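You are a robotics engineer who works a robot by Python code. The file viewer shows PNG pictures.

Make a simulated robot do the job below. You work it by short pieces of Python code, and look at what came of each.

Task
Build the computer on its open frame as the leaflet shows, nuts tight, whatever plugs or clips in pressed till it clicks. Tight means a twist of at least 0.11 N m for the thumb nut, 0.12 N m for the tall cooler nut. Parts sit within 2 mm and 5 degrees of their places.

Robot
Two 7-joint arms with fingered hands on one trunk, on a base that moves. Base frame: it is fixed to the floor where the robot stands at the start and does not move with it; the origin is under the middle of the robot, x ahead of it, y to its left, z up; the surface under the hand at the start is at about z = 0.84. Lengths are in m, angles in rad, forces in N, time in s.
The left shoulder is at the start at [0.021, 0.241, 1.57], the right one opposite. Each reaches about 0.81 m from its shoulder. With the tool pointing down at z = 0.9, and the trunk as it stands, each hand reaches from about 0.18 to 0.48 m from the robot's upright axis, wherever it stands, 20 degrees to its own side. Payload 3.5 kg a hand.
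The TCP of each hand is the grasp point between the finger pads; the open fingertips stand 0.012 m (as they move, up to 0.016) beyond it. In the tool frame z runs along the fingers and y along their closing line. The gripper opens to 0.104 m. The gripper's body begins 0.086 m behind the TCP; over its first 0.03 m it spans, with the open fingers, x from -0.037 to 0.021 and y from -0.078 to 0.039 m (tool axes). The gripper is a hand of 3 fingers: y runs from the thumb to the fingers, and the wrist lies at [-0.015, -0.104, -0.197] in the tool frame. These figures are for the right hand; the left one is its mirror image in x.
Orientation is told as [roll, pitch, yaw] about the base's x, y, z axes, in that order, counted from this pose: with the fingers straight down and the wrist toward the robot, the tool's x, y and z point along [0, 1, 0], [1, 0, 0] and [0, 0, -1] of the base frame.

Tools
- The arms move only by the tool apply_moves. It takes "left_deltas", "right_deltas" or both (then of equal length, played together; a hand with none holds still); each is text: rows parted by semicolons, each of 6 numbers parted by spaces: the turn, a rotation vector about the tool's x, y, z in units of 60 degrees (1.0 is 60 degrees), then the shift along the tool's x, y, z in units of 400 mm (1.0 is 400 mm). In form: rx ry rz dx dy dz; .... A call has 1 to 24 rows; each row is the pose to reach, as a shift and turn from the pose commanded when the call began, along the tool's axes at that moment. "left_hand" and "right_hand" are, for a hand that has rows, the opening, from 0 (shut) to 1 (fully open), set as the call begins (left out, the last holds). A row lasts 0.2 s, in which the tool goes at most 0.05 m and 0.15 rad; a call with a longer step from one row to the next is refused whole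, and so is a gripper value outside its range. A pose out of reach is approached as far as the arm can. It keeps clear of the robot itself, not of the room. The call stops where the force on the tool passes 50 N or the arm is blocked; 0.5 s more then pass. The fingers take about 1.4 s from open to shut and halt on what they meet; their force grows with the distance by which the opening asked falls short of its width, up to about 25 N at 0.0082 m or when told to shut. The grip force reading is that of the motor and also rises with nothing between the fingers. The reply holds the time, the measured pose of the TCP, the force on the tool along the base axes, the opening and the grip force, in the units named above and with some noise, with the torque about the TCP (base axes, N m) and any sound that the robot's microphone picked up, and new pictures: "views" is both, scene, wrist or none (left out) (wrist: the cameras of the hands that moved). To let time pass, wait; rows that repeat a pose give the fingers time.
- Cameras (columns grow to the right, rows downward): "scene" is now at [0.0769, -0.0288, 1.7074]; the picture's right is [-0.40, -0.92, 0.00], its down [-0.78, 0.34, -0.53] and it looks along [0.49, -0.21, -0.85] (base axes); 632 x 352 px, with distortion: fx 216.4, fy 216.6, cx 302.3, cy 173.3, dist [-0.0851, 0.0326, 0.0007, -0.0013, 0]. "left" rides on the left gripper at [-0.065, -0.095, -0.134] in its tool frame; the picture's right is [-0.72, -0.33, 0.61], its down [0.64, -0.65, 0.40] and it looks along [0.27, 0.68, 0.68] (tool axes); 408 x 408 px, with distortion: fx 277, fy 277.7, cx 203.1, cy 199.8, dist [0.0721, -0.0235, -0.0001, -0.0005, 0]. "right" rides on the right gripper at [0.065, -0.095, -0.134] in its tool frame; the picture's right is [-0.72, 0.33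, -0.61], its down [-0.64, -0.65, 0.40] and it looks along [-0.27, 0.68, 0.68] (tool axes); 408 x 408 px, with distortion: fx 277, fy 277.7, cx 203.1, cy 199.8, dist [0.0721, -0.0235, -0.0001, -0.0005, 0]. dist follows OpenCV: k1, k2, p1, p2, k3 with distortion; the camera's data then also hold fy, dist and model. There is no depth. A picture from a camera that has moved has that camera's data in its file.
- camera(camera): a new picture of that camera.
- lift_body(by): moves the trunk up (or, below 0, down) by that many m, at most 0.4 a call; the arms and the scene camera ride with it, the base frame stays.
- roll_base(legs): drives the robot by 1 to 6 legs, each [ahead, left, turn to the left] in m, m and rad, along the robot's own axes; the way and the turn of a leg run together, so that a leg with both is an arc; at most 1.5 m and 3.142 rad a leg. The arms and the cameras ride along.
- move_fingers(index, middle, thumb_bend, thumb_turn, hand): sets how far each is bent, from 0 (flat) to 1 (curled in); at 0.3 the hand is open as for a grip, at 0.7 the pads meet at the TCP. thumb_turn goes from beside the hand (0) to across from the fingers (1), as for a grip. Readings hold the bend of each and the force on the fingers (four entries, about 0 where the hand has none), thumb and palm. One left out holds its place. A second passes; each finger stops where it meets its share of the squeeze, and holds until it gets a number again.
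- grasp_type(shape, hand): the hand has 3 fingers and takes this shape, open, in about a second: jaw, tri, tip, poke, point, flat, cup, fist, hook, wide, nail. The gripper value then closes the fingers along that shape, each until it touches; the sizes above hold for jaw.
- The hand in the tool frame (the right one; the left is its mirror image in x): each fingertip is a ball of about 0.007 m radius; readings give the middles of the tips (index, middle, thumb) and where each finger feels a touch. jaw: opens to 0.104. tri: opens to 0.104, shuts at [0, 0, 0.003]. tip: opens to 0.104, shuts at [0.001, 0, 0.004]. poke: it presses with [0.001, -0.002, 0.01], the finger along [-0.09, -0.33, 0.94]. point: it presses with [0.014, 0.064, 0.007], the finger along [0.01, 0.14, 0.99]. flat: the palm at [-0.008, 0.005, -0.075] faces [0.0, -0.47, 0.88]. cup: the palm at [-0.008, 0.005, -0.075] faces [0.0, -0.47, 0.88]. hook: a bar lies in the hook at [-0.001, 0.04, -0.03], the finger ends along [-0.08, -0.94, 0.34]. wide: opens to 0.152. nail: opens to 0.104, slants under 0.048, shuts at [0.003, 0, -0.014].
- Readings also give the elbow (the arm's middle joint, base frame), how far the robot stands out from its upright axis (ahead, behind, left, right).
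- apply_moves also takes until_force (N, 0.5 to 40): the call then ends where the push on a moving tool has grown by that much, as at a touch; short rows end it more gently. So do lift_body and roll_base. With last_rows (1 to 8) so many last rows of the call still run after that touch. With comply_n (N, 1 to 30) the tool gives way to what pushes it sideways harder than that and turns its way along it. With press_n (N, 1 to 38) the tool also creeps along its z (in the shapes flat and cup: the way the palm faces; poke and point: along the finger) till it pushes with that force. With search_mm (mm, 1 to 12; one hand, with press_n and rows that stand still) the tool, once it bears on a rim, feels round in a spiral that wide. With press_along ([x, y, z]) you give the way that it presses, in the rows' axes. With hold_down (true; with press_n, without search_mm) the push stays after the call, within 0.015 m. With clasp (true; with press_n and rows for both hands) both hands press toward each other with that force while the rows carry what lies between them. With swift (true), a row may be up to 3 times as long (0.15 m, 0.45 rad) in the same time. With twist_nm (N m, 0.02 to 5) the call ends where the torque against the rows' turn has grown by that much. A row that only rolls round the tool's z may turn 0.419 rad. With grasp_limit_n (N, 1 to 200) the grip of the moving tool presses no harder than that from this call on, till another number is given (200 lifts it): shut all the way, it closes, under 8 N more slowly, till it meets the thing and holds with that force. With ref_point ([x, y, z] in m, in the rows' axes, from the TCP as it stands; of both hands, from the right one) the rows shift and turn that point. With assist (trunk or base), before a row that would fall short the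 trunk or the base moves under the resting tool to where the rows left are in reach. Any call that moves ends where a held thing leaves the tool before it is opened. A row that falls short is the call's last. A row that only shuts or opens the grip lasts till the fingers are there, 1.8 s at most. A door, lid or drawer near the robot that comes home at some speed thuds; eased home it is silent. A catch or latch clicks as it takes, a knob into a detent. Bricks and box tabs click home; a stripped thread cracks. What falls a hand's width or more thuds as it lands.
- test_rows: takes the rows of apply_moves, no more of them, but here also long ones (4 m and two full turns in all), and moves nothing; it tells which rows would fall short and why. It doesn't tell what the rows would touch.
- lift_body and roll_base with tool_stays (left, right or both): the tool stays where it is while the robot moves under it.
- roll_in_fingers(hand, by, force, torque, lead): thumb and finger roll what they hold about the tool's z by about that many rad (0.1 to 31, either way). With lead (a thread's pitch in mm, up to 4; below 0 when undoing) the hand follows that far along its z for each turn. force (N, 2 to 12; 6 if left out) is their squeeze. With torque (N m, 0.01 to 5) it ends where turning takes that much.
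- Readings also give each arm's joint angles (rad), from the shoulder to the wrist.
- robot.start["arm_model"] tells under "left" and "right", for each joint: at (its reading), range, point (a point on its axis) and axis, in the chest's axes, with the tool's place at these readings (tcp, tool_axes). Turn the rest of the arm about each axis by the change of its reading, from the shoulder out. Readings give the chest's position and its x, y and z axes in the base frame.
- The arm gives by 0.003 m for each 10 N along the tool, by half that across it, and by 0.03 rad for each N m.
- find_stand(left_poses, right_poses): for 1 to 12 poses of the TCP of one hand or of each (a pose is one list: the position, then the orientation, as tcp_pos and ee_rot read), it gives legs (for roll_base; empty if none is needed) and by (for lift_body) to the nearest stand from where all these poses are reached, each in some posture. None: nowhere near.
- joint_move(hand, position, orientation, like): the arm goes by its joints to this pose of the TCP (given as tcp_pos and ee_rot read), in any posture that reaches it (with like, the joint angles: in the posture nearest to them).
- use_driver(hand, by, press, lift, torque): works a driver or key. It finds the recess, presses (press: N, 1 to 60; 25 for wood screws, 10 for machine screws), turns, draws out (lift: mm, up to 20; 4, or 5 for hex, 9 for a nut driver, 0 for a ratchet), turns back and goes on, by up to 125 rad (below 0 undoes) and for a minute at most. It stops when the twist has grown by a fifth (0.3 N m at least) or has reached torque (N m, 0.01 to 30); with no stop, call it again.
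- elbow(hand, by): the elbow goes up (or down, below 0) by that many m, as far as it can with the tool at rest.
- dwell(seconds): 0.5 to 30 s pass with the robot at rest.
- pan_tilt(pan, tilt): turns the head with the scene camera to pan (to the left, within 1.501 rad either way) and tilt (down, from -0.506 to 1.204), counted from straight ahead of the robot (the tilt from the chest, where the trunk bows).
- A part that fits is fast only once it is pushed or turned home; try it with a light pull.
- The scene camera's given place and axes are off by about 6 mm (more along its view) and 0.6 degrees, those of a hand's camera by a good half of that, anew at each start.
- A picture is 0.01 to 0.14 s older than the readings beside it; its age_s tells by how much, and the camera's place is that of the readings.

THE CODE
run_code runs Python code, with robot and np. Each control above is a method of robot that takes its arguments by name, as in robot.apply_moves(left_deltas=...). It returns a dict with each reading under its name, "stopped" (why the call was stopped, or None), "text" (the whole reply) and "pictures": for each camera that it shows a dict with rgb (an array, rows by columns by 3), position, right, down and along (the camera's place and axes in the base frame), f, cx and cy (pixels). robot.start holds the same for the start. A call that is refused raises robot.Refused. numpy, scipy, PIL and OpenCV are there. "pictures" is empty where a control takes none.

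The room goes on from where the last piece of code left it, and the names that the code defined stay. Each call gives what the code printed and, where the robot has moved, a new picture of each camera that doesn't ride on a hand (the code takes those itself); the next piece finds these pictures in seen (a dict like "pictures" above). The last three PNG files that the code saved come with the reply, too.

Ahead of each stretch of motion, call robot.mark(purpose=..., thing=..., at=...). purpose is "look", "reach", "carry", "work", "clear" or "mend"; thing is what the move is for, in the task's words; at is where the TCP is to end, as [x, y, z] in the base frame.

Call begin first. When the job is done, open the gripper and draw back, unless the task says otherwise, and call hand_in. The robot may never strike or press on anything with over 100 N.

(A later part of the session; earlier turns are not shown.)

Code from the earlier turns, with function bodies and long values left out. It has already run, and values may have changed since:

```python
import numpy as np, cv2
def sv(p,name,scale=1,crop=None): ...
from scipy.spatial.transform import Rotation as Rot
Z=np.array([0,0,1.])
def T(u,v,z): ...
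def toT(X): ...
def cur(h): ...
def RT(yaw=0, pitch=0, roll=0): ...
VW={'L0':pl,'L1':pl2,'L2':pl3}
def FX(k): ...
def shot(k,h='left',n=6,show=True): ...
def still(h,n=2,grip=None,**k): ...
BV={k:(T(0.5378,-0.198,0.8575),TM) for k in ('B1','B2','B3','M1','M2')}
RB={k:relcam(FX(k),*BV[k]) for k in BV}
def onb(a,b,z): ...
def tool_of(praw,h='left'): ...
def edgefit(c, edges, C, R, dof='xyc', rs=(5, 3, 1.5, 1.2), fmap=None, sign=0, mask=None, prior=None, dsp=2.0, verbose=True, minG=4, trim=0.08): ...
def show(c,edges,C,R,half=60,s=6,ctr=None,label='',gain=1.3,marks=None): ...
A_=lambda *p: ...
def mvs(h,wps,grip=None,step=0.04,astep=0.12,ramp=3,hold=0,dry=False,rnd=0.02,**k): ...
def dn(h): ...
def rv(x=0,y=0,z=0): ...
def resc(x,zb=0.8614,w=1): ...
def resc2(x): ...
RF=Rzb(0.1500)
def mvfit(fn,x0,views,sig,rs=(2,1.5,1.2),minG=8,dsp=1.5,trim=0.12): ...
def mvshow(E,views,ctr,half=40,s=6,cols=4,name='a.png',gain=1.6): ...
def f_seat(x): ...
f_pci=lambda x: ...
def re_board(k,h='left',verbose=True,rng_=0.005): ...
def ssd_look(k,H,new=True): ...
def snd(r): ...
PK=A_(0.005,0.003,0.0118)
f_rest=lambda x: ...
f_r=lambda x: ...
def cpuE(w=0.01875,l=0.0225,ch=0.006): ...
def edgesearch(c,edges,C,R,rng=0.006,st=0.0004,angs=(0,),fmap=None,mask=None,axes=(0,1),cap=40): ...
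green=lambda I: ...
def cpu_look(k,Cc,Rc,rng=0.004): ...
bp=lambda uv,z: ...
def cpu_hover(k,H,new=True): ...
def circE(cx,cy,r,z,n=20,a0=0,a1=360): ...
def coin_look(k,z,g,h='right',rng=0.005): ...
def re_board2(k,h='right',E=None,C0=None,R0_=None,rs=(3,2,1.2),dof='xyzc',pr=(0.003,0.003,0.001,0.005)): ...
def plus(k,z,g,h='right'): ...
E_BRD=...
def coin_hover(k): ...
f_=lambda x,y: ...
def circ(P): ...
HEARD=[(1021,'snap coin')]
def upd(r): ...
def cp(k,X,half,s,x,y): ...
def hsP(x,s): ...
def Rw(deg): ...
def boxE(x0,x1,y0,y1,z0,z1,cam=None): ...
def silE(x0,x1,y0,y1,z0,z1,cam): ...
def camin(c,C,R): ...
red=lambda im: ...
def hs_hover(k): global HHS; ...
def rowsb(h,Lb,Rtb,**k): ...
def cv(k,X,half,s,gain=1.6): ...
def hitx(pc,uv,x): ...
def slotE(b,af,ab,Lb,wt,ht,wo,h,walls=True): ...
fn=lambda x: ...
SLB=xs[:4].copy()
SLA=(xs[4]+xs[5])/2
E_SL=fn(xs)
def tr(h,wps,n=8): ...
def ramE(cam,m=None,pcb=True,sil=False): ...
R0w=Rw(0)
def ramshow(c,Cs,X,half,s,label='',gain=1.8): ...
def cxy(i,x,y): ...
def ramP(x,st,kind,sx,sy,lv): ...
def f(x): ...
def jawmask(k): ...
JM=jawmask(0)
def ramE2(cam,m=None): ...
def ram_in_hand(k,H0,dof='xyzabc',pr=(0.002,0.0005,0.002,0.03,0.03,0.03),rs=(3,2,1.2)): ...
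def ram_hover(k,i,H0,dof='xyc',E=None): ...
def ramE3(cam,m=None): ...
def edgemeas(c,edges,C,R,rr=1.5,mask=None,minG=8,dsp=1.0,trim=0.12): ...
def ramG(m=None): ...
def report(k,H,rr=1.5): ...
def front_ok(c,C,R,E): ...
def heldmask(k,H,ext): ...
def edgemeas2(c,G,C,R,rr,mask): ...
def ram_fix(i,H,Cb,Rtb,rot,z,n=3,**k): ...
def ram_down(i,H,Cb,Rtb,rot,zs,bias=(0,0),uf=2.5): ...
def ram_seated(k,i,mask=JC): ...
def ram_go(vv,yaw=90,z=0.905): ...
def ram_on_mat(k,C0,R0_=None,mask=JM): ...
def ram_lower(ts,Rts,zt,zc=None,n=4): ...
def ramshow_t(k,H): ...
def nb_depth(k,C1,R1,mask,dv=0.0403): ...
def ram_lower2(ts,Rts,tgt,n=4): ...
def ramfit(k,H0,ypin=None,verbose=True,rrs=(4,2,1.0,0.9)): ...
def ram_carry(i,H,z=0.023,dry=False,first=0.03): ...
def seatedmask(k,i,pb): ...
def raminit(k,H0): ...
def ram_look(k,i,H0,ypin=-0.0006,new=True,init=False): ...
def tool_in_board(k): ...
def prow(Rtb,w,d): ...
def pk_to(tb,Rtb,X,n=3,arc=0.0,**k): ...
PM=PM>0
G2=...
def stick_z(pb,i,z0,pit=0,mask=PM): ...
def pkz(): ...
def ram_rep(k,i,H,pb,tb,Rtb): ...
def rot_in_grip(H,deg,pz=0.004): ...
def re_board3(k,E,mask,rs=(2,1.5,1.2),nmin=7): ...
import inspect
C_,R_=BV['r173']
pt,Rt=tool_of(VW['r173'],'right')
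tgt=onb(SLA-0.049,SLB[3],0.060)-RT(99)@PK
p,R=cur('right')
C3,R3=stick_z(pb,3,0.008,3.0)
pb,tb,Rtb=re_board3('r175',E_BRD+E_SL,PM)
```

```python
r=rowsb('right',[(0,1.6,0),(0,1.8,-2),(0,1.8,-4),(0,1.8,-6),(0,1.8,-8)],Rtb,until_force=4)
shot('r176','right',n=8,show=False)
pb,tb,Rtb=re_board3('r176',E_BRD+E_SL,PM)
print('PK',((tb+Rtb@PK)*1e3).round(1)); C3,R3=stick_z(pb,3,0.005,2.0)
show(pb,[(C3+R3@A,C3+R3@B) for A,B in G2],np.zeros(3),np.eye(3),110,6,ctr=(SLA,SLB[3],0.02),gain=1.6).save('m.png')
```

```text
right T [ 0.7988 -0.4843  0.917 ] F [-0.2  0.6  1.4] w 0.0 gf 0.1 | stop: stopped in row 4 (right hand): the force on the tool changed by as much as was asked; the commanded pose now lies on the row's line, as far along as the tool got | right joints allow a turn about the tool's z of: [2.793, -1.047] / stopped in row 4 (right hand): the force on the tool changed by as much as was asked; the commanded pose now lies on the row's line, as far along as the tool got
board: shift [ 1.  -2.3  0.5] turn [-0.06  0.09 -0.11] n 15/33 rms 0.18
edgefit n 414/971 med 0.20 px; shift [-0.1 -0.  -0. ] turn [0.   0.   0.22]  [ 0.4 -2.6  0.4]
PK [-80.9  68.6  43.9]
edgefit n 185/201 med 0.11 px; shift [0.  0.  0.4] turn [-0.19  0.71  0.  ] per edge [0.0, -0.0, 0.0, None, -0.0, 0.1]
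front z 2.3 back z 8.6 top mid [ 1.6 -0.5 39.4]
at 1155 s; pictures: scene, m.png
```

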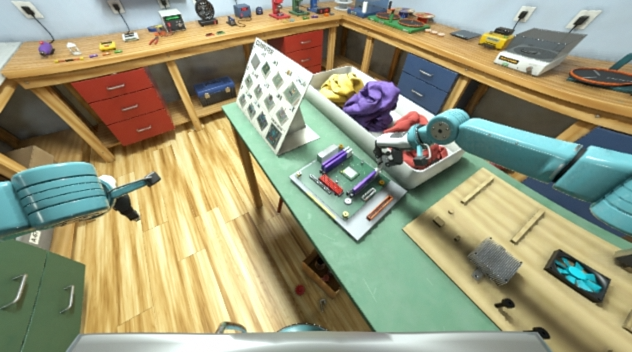

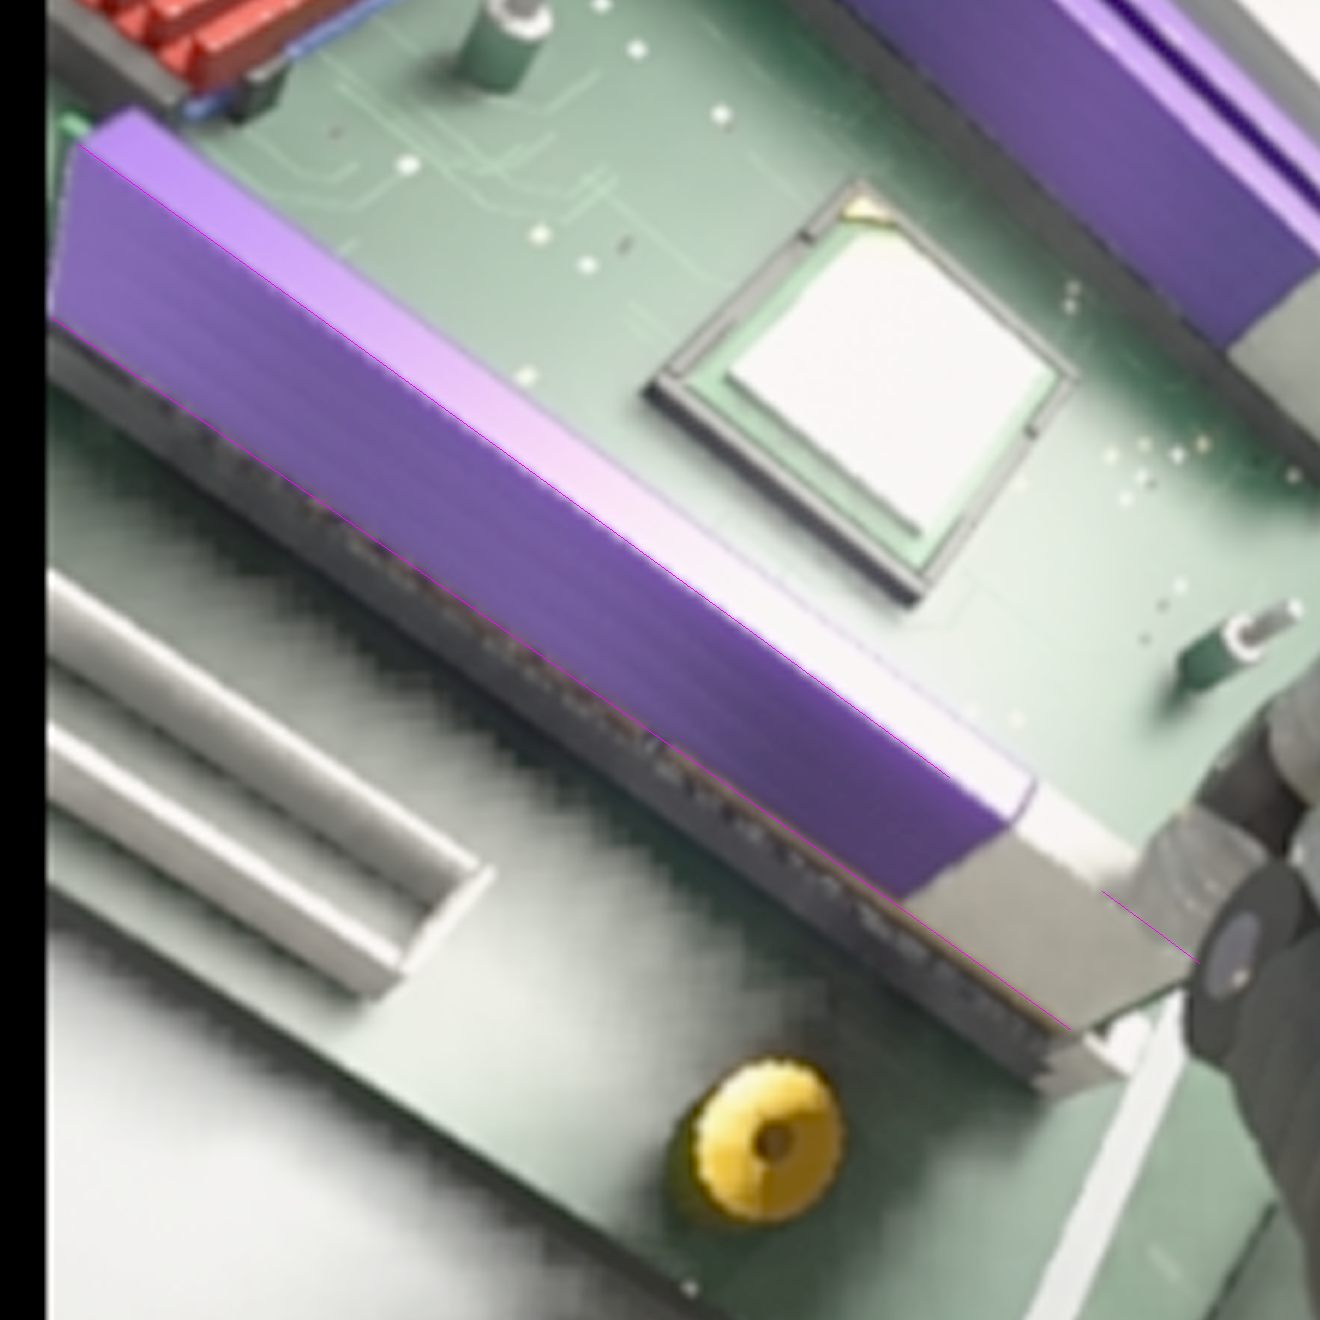

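```python
r=still('right',8,press_n=10,press_along=dn('right'))
print(r['text'].split('\n')[0]); print([l for l in r['text'].split('\n') if 'force' in l and 'right' in l])
shot('r177','right',n=8,show=False)
pb,tb,Rtb=re_board3('r177',E_BRD+E_SL,PM)
print('PK',((tb+Rtb@PK)*1e3).round(1)); C3,R3=stick_z(pb,3,0.005,1.5)
show(pb,[(C3+R3@A,C3+R3@B) for A,B in G2],np.zeros(3),np.eye(3),110,6,ctr=(SLA,SLB[3],0.02),gain=1.6).save('m.png')
```

```text
right T [ 0.7972 -0.485   0.9098] F [-1.4 -0.3  6.1] w 0.0 gf 0.1 | stop: None | right joints allow a turn about the tool's z of: [2.793, -1.047]
time: 1156.7
['right_wrist_force: [-1.4, 0.2, 6.1]', 'right_mean force: [-1.38, 0.05, 5.66]', 'right_finger_force: 0.1', 'right_finger forces: [6.3, 0.0, 0.0, 0.1, 0.0, 0.0]']
board: shift [ 1.8 -0.9  1.1] turn [-0.03 -0.04 -0.11] n 16/33 rms 0.15
edgefit n 384/983 med 0.17 px; shift [-0.1 -0.2 -0.1] turn [0.   0.   0.23]  [ 1.5 -1.6  1.1]
PK [-81.7  68.5  37.4]
edgefit n 197/207 med 0.10 px; shift [ 0.   0.  -3.4] turn [ 3.09 -1.72  0.  ] per edge [-0.1, -0.0, -0.0, None, 0.0, 0.5]
front z 1.9 back z 1.4 top mid [-0.2 -2.4 35.5]
at 1157 s; pictures: scene, m.png
```

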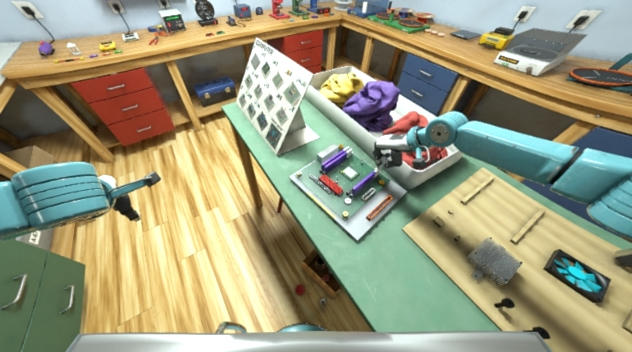

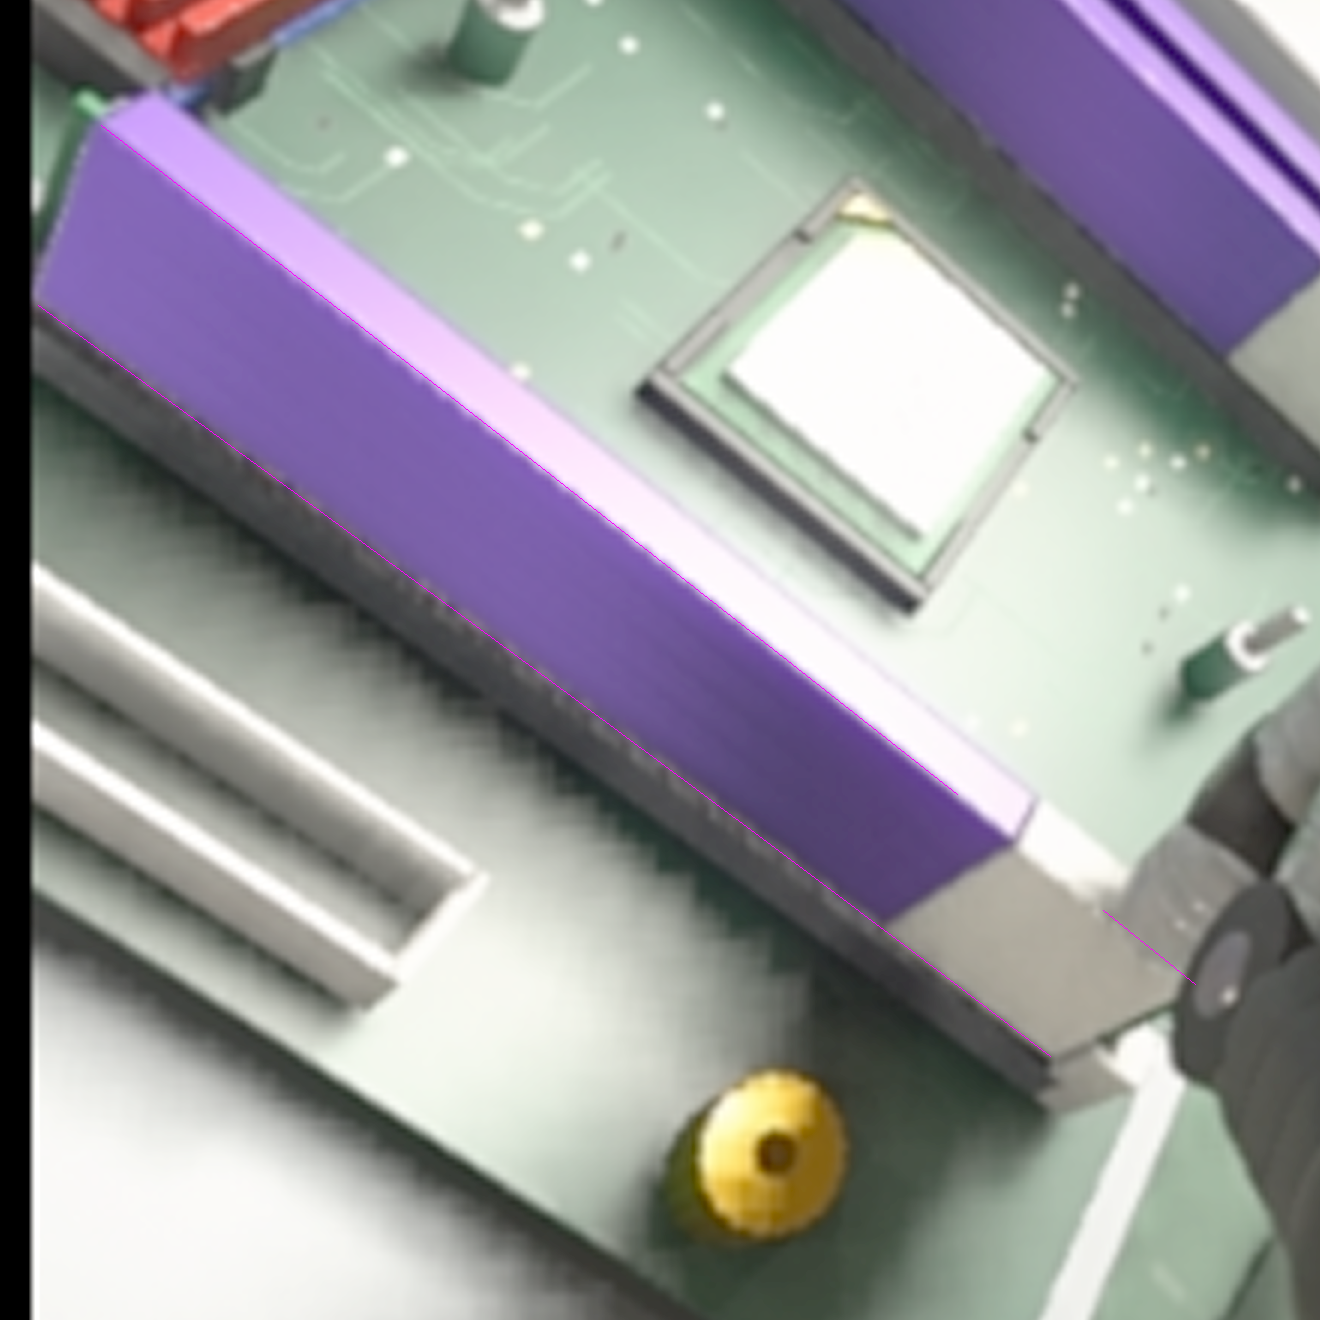

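```python
robot.mark(purpose='work',thing='RAM stick',at=list(onb(SLA,SLB[3],0.035)-RT(99)@PK))
rowsb('right',[(2,0,6),(14,-0.5,9),(34,-1,9),(48,-1.2,7),(51,-1.2,5)],Rtb,until_force=3)
shot('r178','right',n=8,show=False)
pb,tb,Rtb=re_board3('r178',E_BRD+E_SL,PM)
print('PK',((tb+Rtb@PK)*1e3).round(1)); C3,R3=stick_z(pb,3,0.002,0)
show(pb,[(C3+R3@A,C3+R3@B) for A,B in G2],np.zeros(3),np.eye(3),110,6,ctr=(SLA,SLB[3],0.02),gain=1.6).save('m.png')
```

```text
right T [ 0.8482 -0.4777  0.9107] F [0.  0.9 0.7] w 0.0 gf 0.1 | stop: None | right joints allow a turn about the tool's z of: [3.142, -1.571]
board: shift [ 1.6 -0.6  0.7] turn [-0.07  0.07 -0.02] n 8/33 rms 0.15
edgefit n 578/1230 med 0.12 px; shift [-0.2  0.3  0.2] turn [0. 0. 0.]  [ 1.2 -0.5  0.9]
PK [-30.3  67.9  38.1]
edgefit n 124/169 med 0.11 px; shift [ 0.   0.  -0.3] turn [ 2.88 -0.62  0.  ] per edge [0.1, -0.0, -0.0, None, 0.1, -0.2]
front z 2.4 back z 1.0 top mid [-0.4 -2.3 35.6]
at 1159 s; pictures: scene, m.png
```

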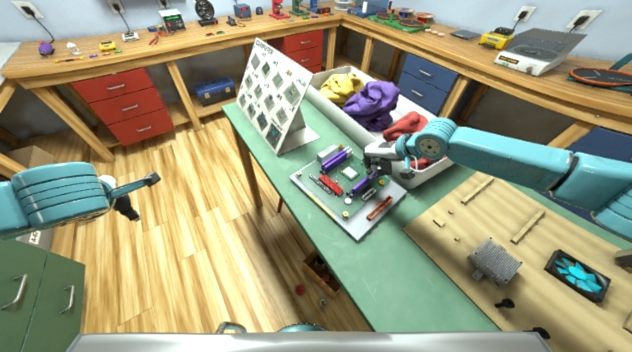

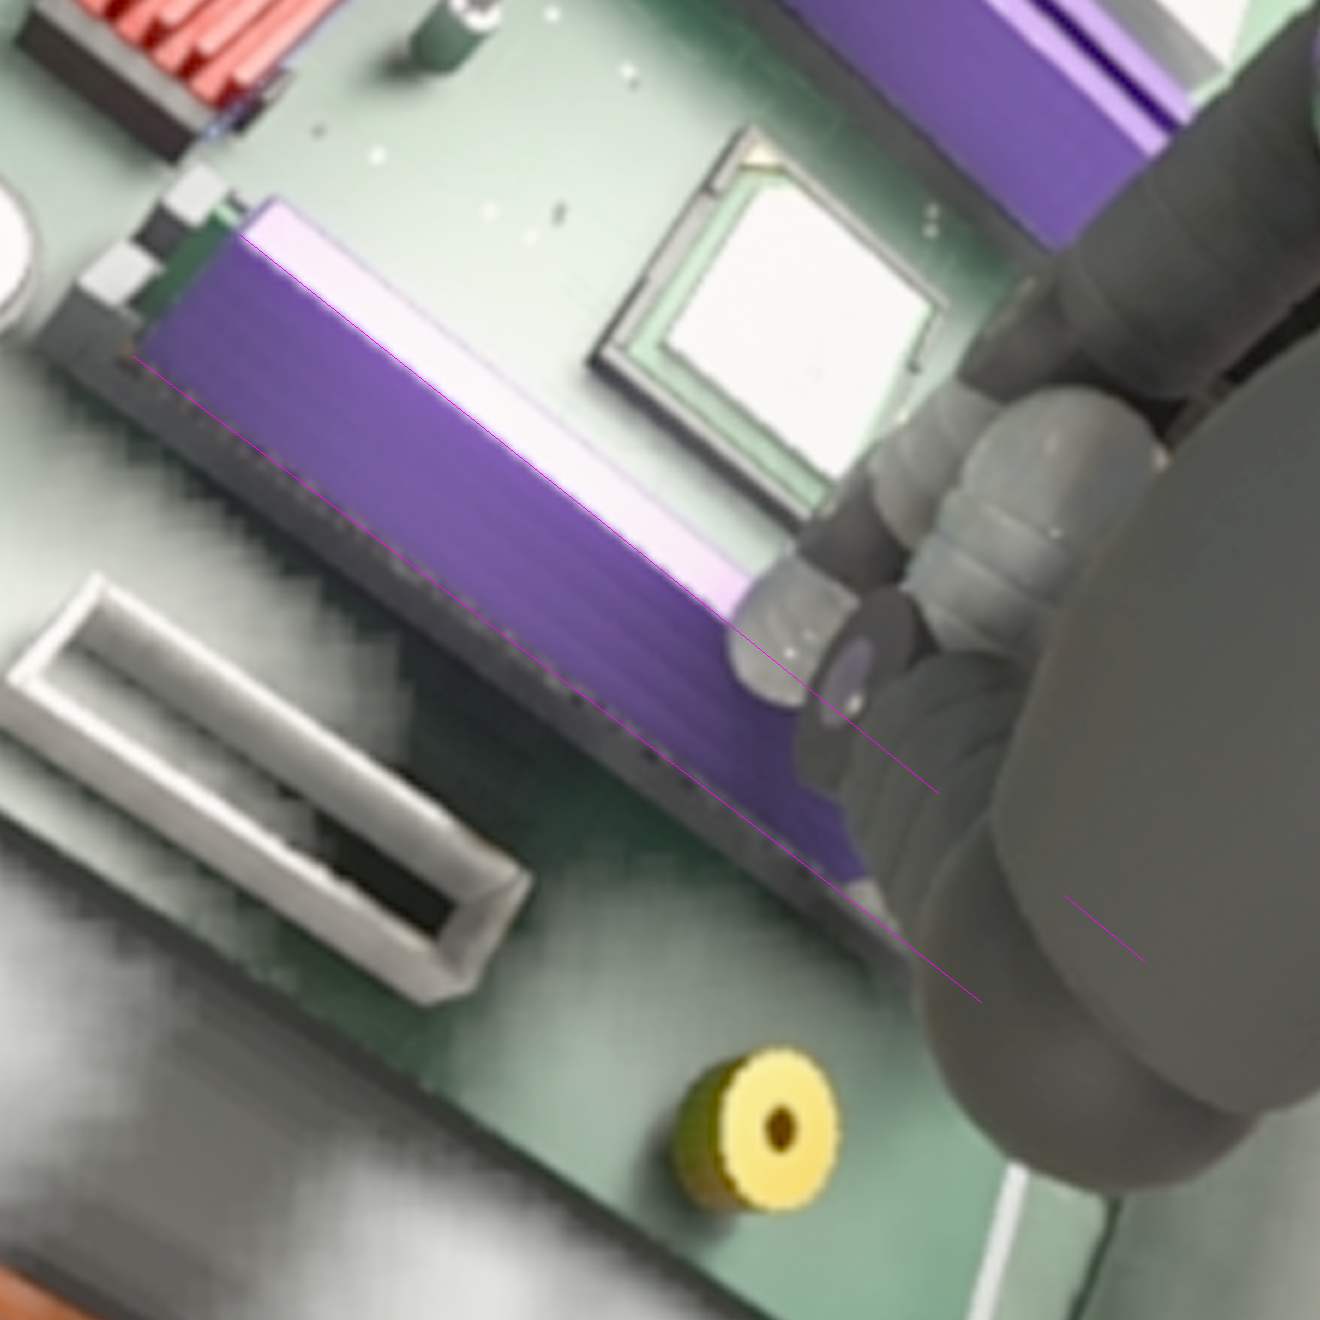

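```python
still('right',3,press_n=5,press_along=dn('right'))
n0=len(HEARD)
r=still('right',7,press_n=18,press_along=dn('right'))
print(HEARD[n0:])
shot('r179','right',n=8,show=False)
pb,tb,Rtb=re_board3('r179',E_BRD+E_SL,PM)
print('PK',((tb+Rtb@PK)*1e3).round(1)); C3,R3=stick_z(pb,3,0.001,0)
show(pb,[(C3+R3@A,C3+R3@B) for A,B in G2],np.zeros(3),np.eye(3),110,6,ctr=(SLA,SLB[3],0.02),gain=1.6).save('m.png')
```

```text
right T [ 0.8496 -0.4791  0.9094] F [-0.7 -0.4  4.9] w 0.0 gf 0.0 | stop: None | right joints allow a turn about the tool's z of: [3.142, -1.571]
   >>>> heard: snap
right T [ 0.8489 -0.4793  0.9073] F [-0.3  0.5 18.6] w 0.0 gf 0.0 | stop: None | right joints allow a turn about the tool's z of: [3.142, -1.571] / heard: snap
[(1162.1, 'heard: snap')]
board: shift [ 1.8 -2.9  0.2] turn [-0.02  0.08 -0.03] n 8/33 rms 0.29
edgefit n 571/1264 med 0.10 px; shift [-0.2 -0.2 -0.3] turn [0.   0.   0.08]  [ 1.1 -3.4 -0.2]
PK [-30.8  64.8  34. ]
edgefit n 132/174 med 0.10 px; shift [ 0.   0.  -1.3] turn [0.37 0.29 0.  ] per edge [0.0, -0.1, -0.0, None, -0.0, 0.5]
front z -0.7 back z -0.0 top mid [ 0.2 -0.8 33.6]
at 1162 s; pictures: scene, m.png
```

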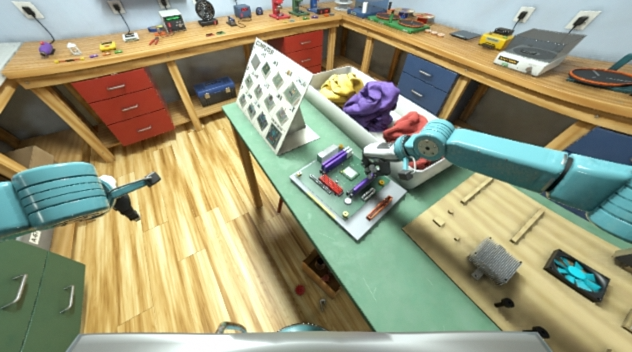

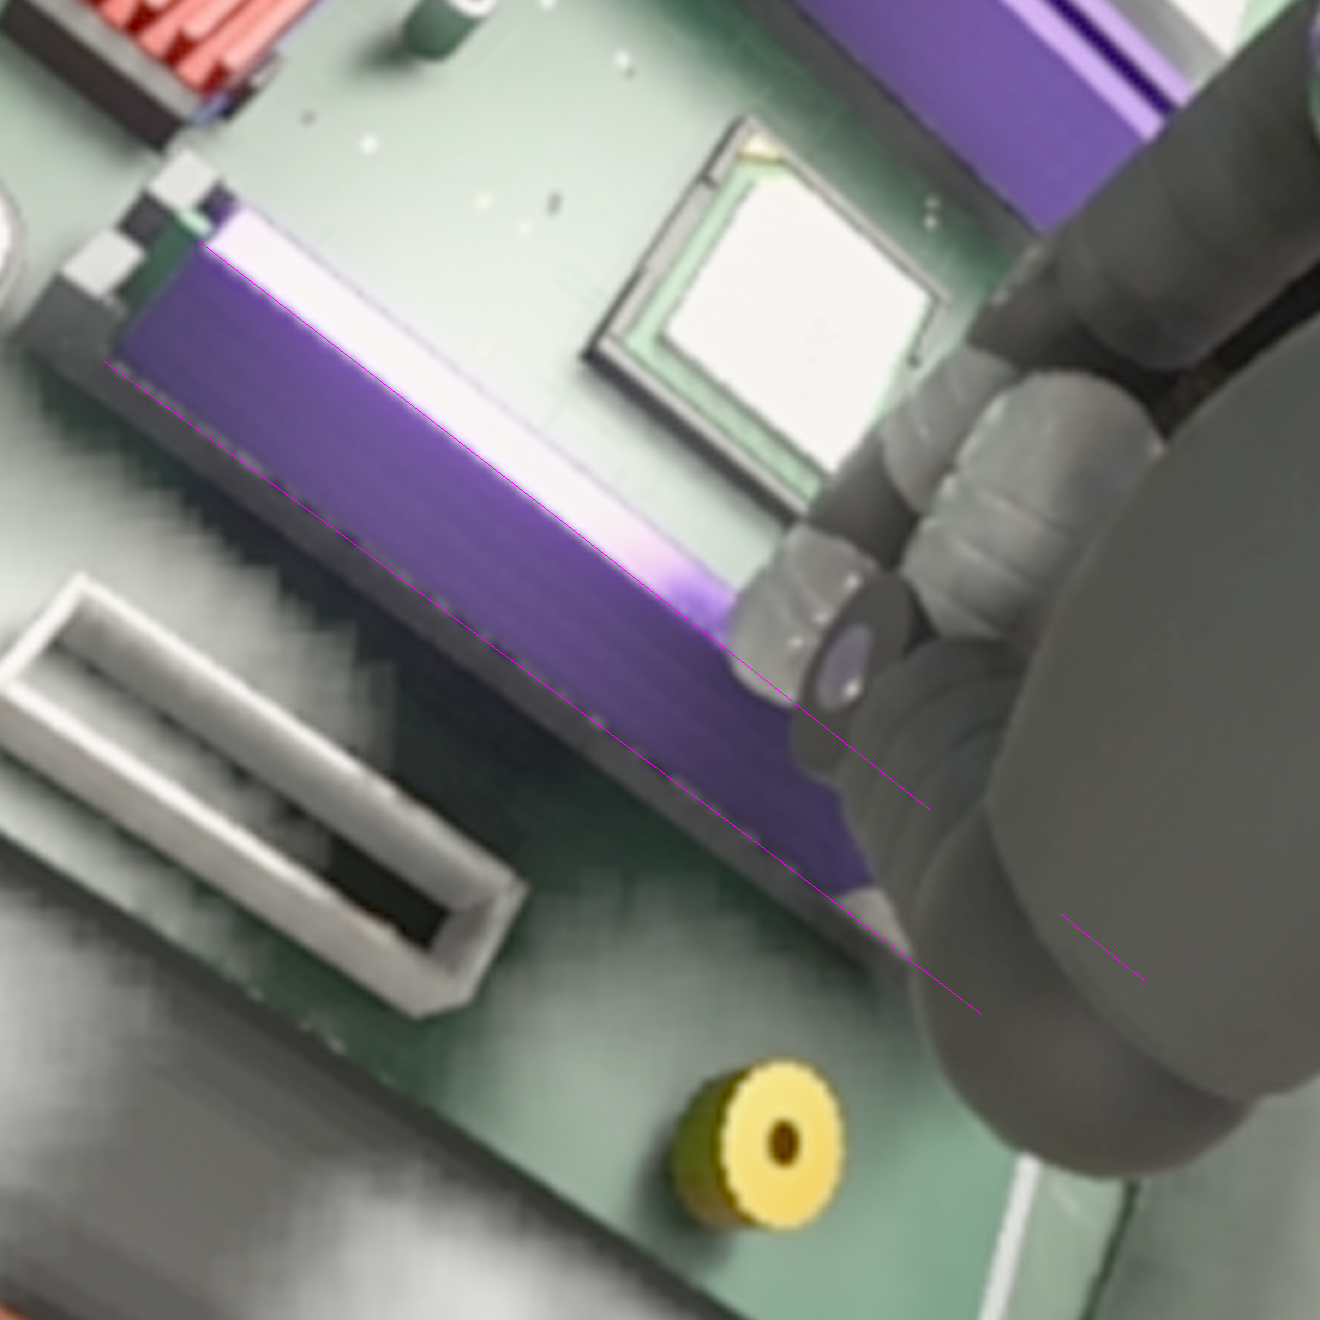

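```python
FILLED=[0,1,3]
p,R=cur('right')
wps=[(p+0.04*Z,R),(T(0.85,-0.43,0.955),RT(97)),(T(0.815,-0.27,0.952),RT(94)),(T(0.775,-0.07,0.948),RT(91)),(T(0.769,0.16,0.94),RT(90)),(T(0.769,0.191,0.925),RT(90))]
print(mvs('right',wps,step=0.048,dry=True))
print(tr('right',[(T(0.769,0.192,0.8805),RT(90))]))
```

```text
rows 18 max step 0.045 0.029 every row is in reach
True
(9, 'every row is in reach\nright fingertips at the last pose, as now bent (base frame): [[0.792, -0.072, 0.877], [0.781, -0.067, 0.925], [0.795, -0.073, 0.919]]')
at 1162 s; pictures: scene
```

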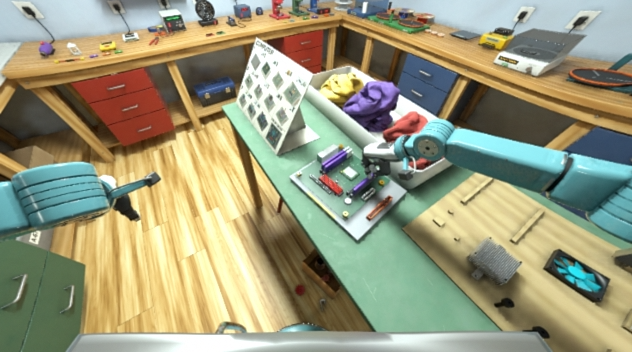

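```python
robot.mark(purpose='reach',thing='RAM stick',at=list(T(0.769,0.192,0.8805)))
mvs('right',wps,step=0.048)
upd(robot.grasp_type(shape='jaw',hand='right'))
p,R=cur('right')
mvs('right',[(T(0.769,0.191,0.905),RT(90))],grip=0.25,step=0.008,hold=2)
print(R0w.round(2))
C1,R1,ts,Rts=ram_on_mat('r180',T(0.768,0.192,0.8453))
```

```text
right T [0.7657 0.1933 0.9237] F [-0.5  0.7  1.1] w 0.0 gf 0.0 | stop: None | right joints allow a turn about the tool's z of: [0.698, -1.745]
   err mm [-3.3  2.3 -1.3] deg 0.75
right T [0.7713 0.1894 0.9023] F [-1.  -0.2 -0.3] w 0.027 gf 0.0 | stop: None | right joints allow a turn about the tool's z of: [0.698, -1.745]
   err mm [ 2.3 -1.6 -2.7] deg 0.41
[[ 0.94  0.33  0.  ]
 [-0.33  0.94 -0.  ]
 [-0.    0.    1.  ]]
edgefit n 53/89 med 0.09 px; shift [0.2 0.1 0. ] turn [ 0.    0.   -0.02] per edge [0.0, 0.0, 1.0]
stick [0.7667 0.1936 0.8453] tool in stick frame [ 3.5 -5.1 58.3] [-0.13  0.43  0.21]
at 1169 s; pictures: scene, l.png, m.png
```

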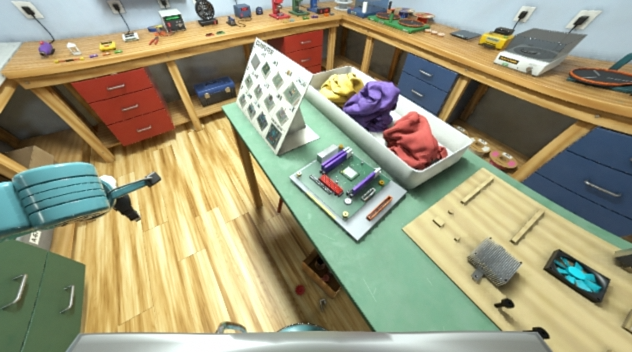

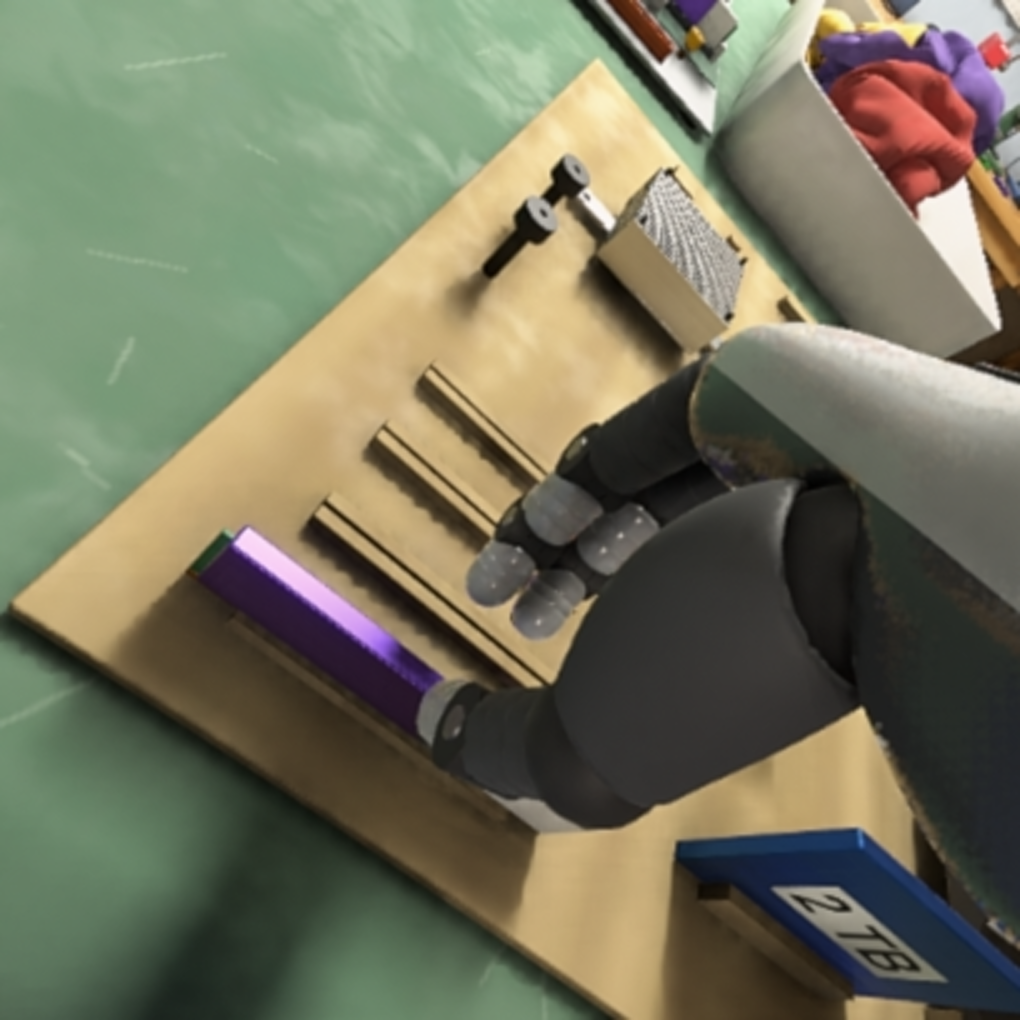

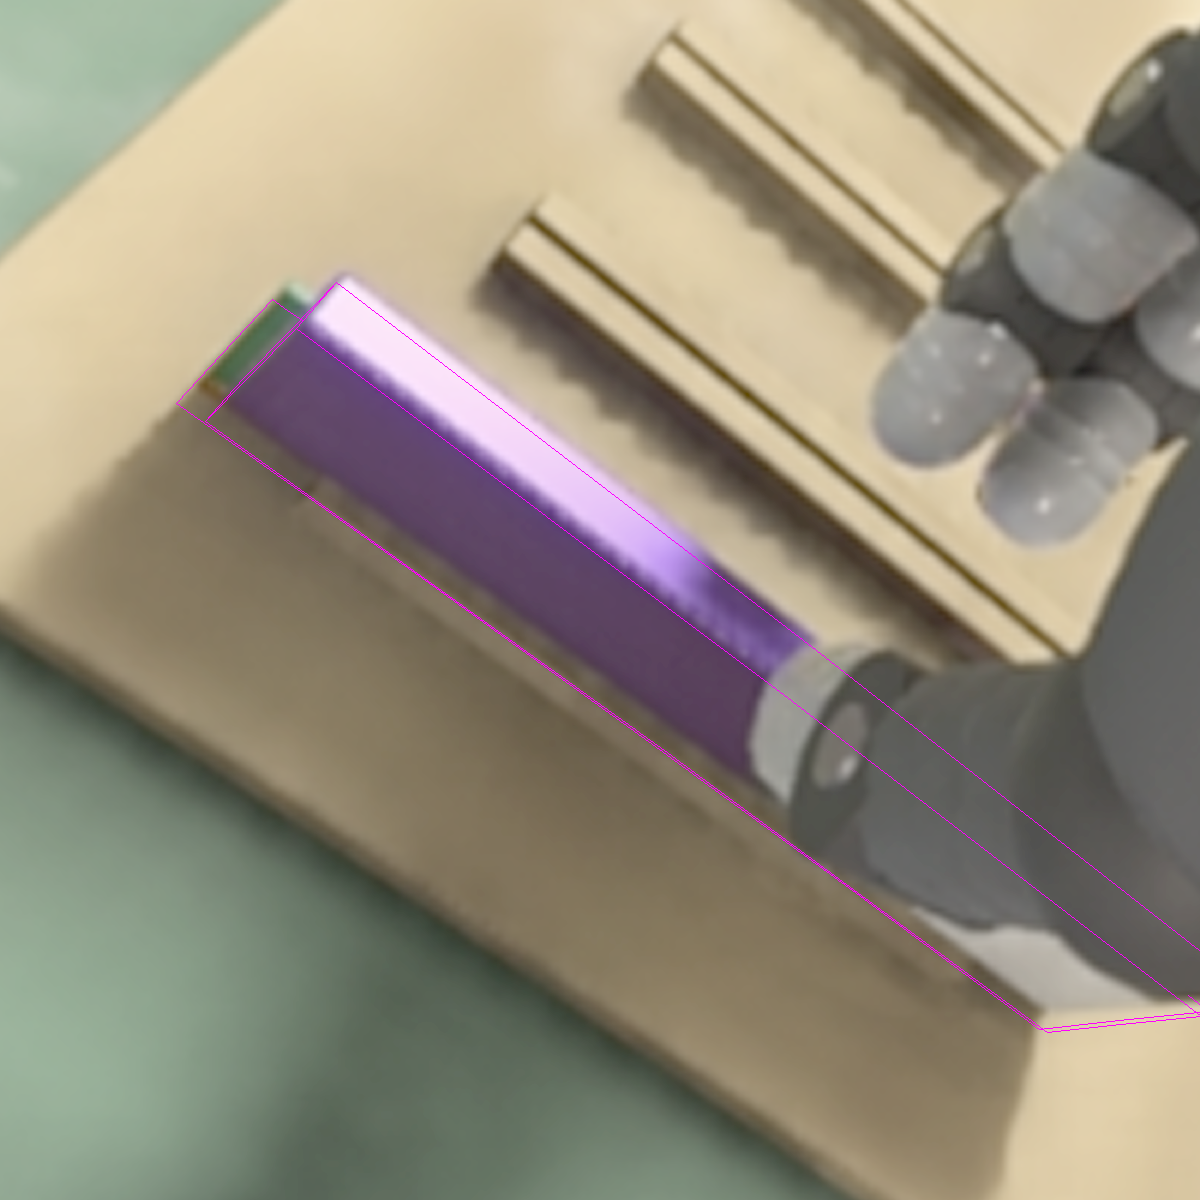

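```python
c=FX('r180')
G=[g[1:] for g in ramG() if g[0] in('pcb_end','top_near_f','top_far_f','bot_f','end_b')]
C1,R1=edgefit(c,G,T(0.7665,0.1915,0.8453),R0w,'xyzc',rs=(1.5,1.0),mask=JM,minG=8,prior=[0.003,0.003,0.001,0.004])
pt,Rt=tool_of(VW['r180'],'right'); ts=R1.T@(pt-C1); Rts=R1.T@Rt
print('stick',toT(C1),'tool in stick frame',(ts*1e3).round(1),np.degrees(Rot.from_matrix(Rts@np.diag([1,-1,-1])).as_rotvec()).round(2))
show(c,ramE(camin(c,C1,R1)),C1,R1,100,7,ctr=(0.01,0,0.02),gain=1.8).save('m.png')
```

```text
edgefit n 117/136 med 0.23 px; shift [ 0.2 -1.5 -5.2] turn [ 0.    0.   -1.15] per edge [-0.1, 0.7, 0.1, -0.4, 0.1]
stick [0.7667 0.19   0.8401] tool in stick frame [ 3.6 -1.4 63.6] [-0.14  0.43  1.33]
at 1169 s; pictures: m.png
```

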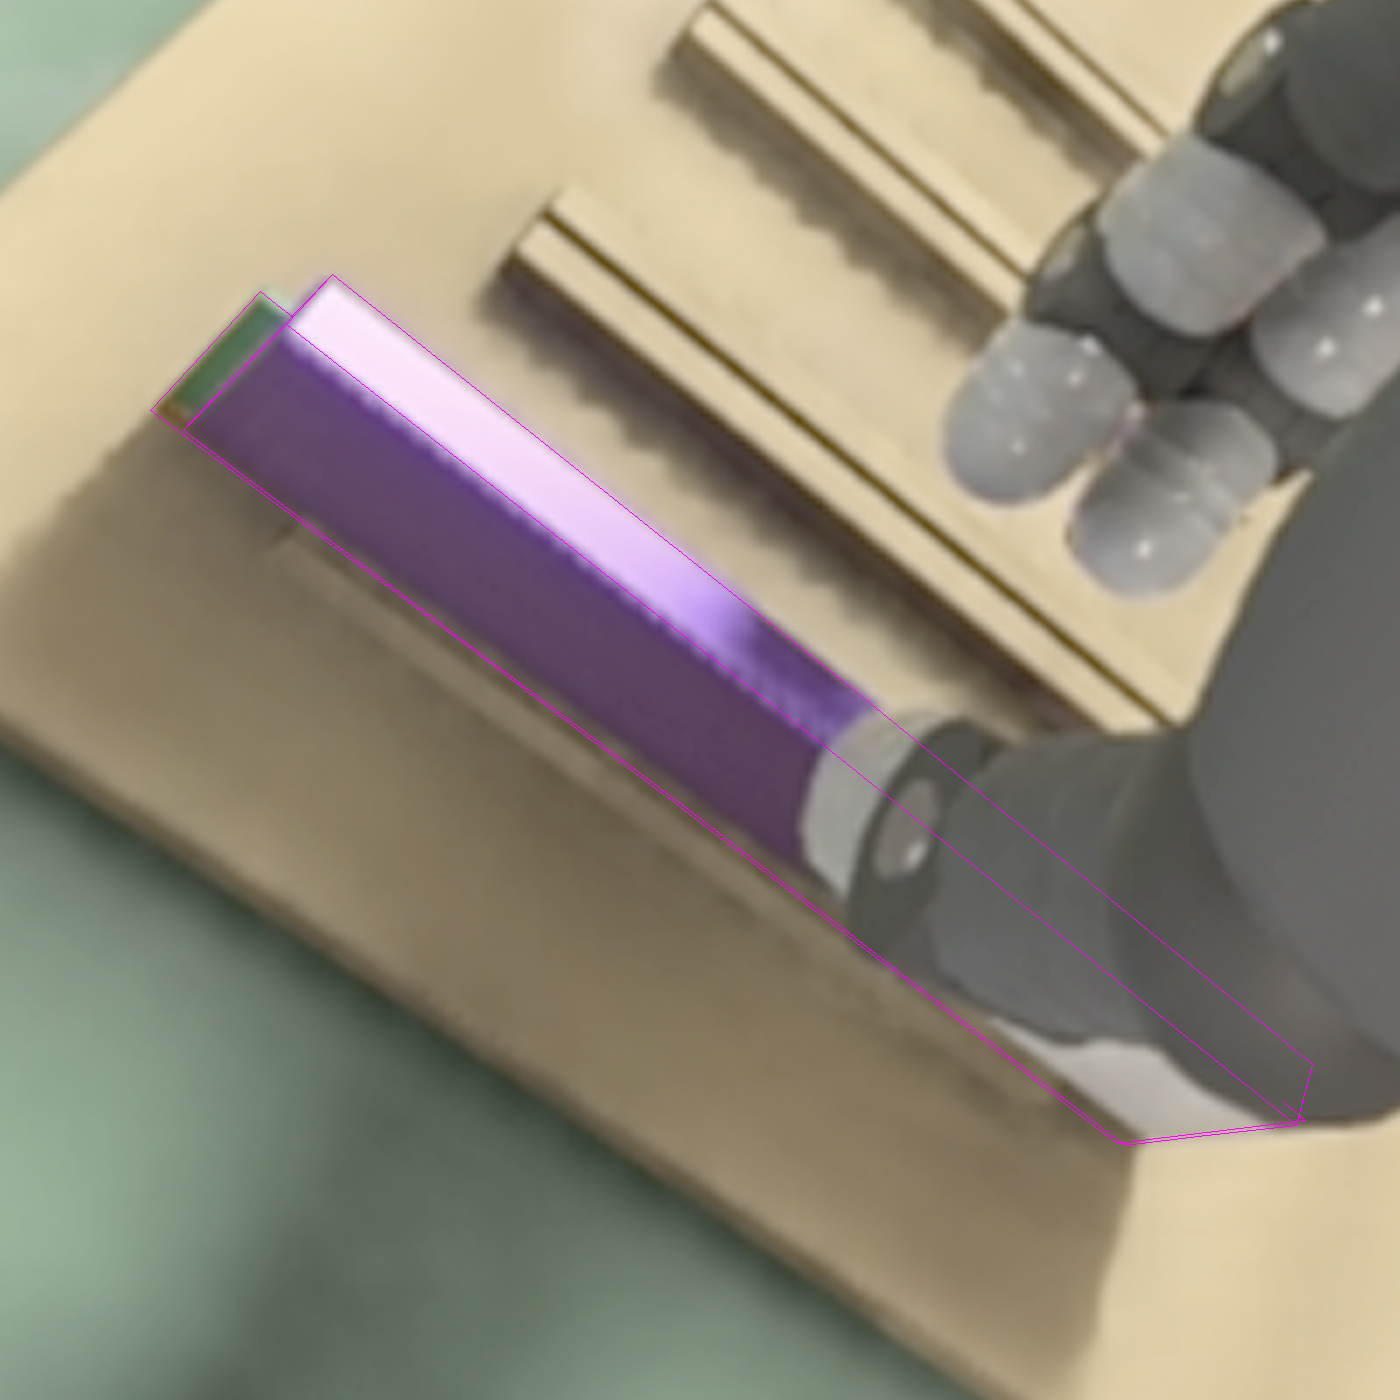

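```python
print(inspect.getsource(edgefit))
for v0,ro in((0.1925,0),(0.1915,-3),(0.193,3)):
    C1,R1=edgefit(c,G,T(0.7665,v0,0.8453),R0w@rv(0,ro,0)if False else R0w@Rot.from_euler('x',ro,degrees=True).as_matrix(),'xyac',rs=(2.5,1.5,1.0),mask=JM,minG=8,prior=[0.003,0.003,0.05,0.003])
    pt,Rt=tool_of(VW['r180'],'right'); ts=R1.T@(pt-C1); Rts=R1.T@Rt
    print('stick',toT(C1),'top',toT(C1+R1@A_(0,0,0.034)),'tool in stick frame',(ts*1e3).round(1),np.degrees(Rot.from_matrix(Rts@np.diag([1,-1,-1])).as_rotvec()).round(2))
show(c,ramE(camin(c,C1,R1)),C1,R1,100,7,ctr=(0.01,0,0.02),gain=1.8).save('m.png')
```

```text
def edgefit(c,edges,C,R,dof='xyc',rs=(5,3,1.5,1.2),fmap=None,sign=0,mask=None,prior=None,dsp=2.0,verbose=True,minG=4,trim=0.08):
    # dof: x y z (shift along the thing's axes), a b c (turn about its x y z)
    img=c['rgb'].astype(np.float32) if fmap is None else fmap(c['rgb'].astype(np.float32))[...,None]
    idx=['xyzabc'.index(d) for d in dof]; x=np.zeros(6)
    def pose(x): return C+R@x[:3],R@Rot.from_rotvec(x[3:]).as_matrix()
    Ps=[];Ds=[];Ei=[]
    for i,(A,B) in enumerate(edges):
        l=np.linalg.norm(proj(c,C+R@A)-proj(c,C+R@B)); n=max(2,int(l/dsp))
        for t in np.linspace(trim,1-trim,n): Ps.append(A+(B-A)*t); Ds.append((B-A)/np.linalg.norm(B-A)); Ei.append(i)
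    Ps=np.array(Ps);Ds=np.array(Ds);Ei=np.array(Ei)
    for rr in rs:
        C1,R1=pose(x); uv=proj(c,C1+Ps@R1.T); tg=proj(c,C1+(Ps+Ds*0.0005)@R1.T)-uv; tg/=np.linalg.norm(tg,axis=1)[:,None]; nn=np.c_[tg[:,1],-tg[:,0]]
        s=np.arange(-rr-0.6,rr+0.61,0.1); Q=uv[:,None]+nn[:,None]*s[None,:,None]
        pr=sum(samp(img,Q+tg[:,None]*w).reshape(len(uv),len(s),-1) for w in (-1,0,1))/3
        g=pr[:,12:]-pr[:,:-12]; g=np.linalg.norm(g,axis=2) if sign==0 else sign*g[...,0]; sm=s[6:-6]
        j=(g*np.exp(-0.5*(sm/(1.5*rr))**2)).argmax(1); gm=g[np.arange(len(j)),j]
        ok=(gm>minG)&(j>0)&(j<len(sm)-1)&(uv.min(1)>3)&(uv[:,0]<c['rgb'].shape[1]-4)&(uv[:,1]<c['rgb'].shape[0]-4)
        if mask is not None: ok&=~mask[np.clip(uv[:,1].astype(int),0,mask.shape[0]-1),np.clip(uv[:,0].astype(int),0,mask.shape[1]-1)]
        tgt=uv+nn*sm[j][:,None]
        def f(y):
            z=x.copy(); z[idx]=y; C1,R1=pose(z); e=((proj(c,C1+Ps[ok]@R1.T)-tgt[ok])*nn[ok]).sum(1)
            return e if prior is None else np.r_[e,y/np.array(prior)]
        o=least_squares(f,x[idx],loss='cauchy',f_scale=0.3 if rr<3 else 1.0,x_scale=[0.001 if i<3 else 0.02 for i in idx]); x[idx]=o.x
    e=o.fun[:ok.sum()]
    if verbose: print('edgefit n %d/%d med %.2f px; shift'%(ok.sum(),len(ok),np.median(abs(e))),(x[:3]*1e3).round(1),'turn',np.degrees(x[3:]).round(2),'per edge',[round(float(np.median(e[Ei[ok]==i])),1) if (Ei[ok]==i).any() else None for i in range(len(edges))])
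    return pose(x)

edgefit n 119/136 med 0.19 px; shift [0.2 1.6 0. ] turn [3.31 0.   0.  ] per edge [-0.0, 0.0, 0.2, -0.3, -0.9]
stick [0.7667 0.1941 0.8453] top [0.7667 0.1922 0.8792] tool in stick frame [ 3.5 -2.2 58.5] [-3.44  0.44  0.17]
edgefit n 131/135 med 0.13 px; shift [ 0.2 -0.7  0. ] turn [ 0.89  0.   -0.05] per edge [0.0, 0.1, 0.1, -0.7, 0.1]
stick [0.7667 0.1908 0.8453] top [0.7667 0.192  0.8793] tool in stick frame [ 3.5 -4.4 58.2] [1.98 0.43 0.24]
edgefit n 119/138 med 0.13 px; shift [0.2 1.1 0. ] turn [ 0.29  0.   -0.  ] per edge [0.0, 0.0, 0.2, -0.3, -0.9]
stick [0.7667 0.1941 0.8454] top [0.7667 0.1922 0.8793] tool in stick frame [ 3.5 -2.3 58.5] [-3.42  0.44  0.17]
at 1169 s; pictures: m.png
```

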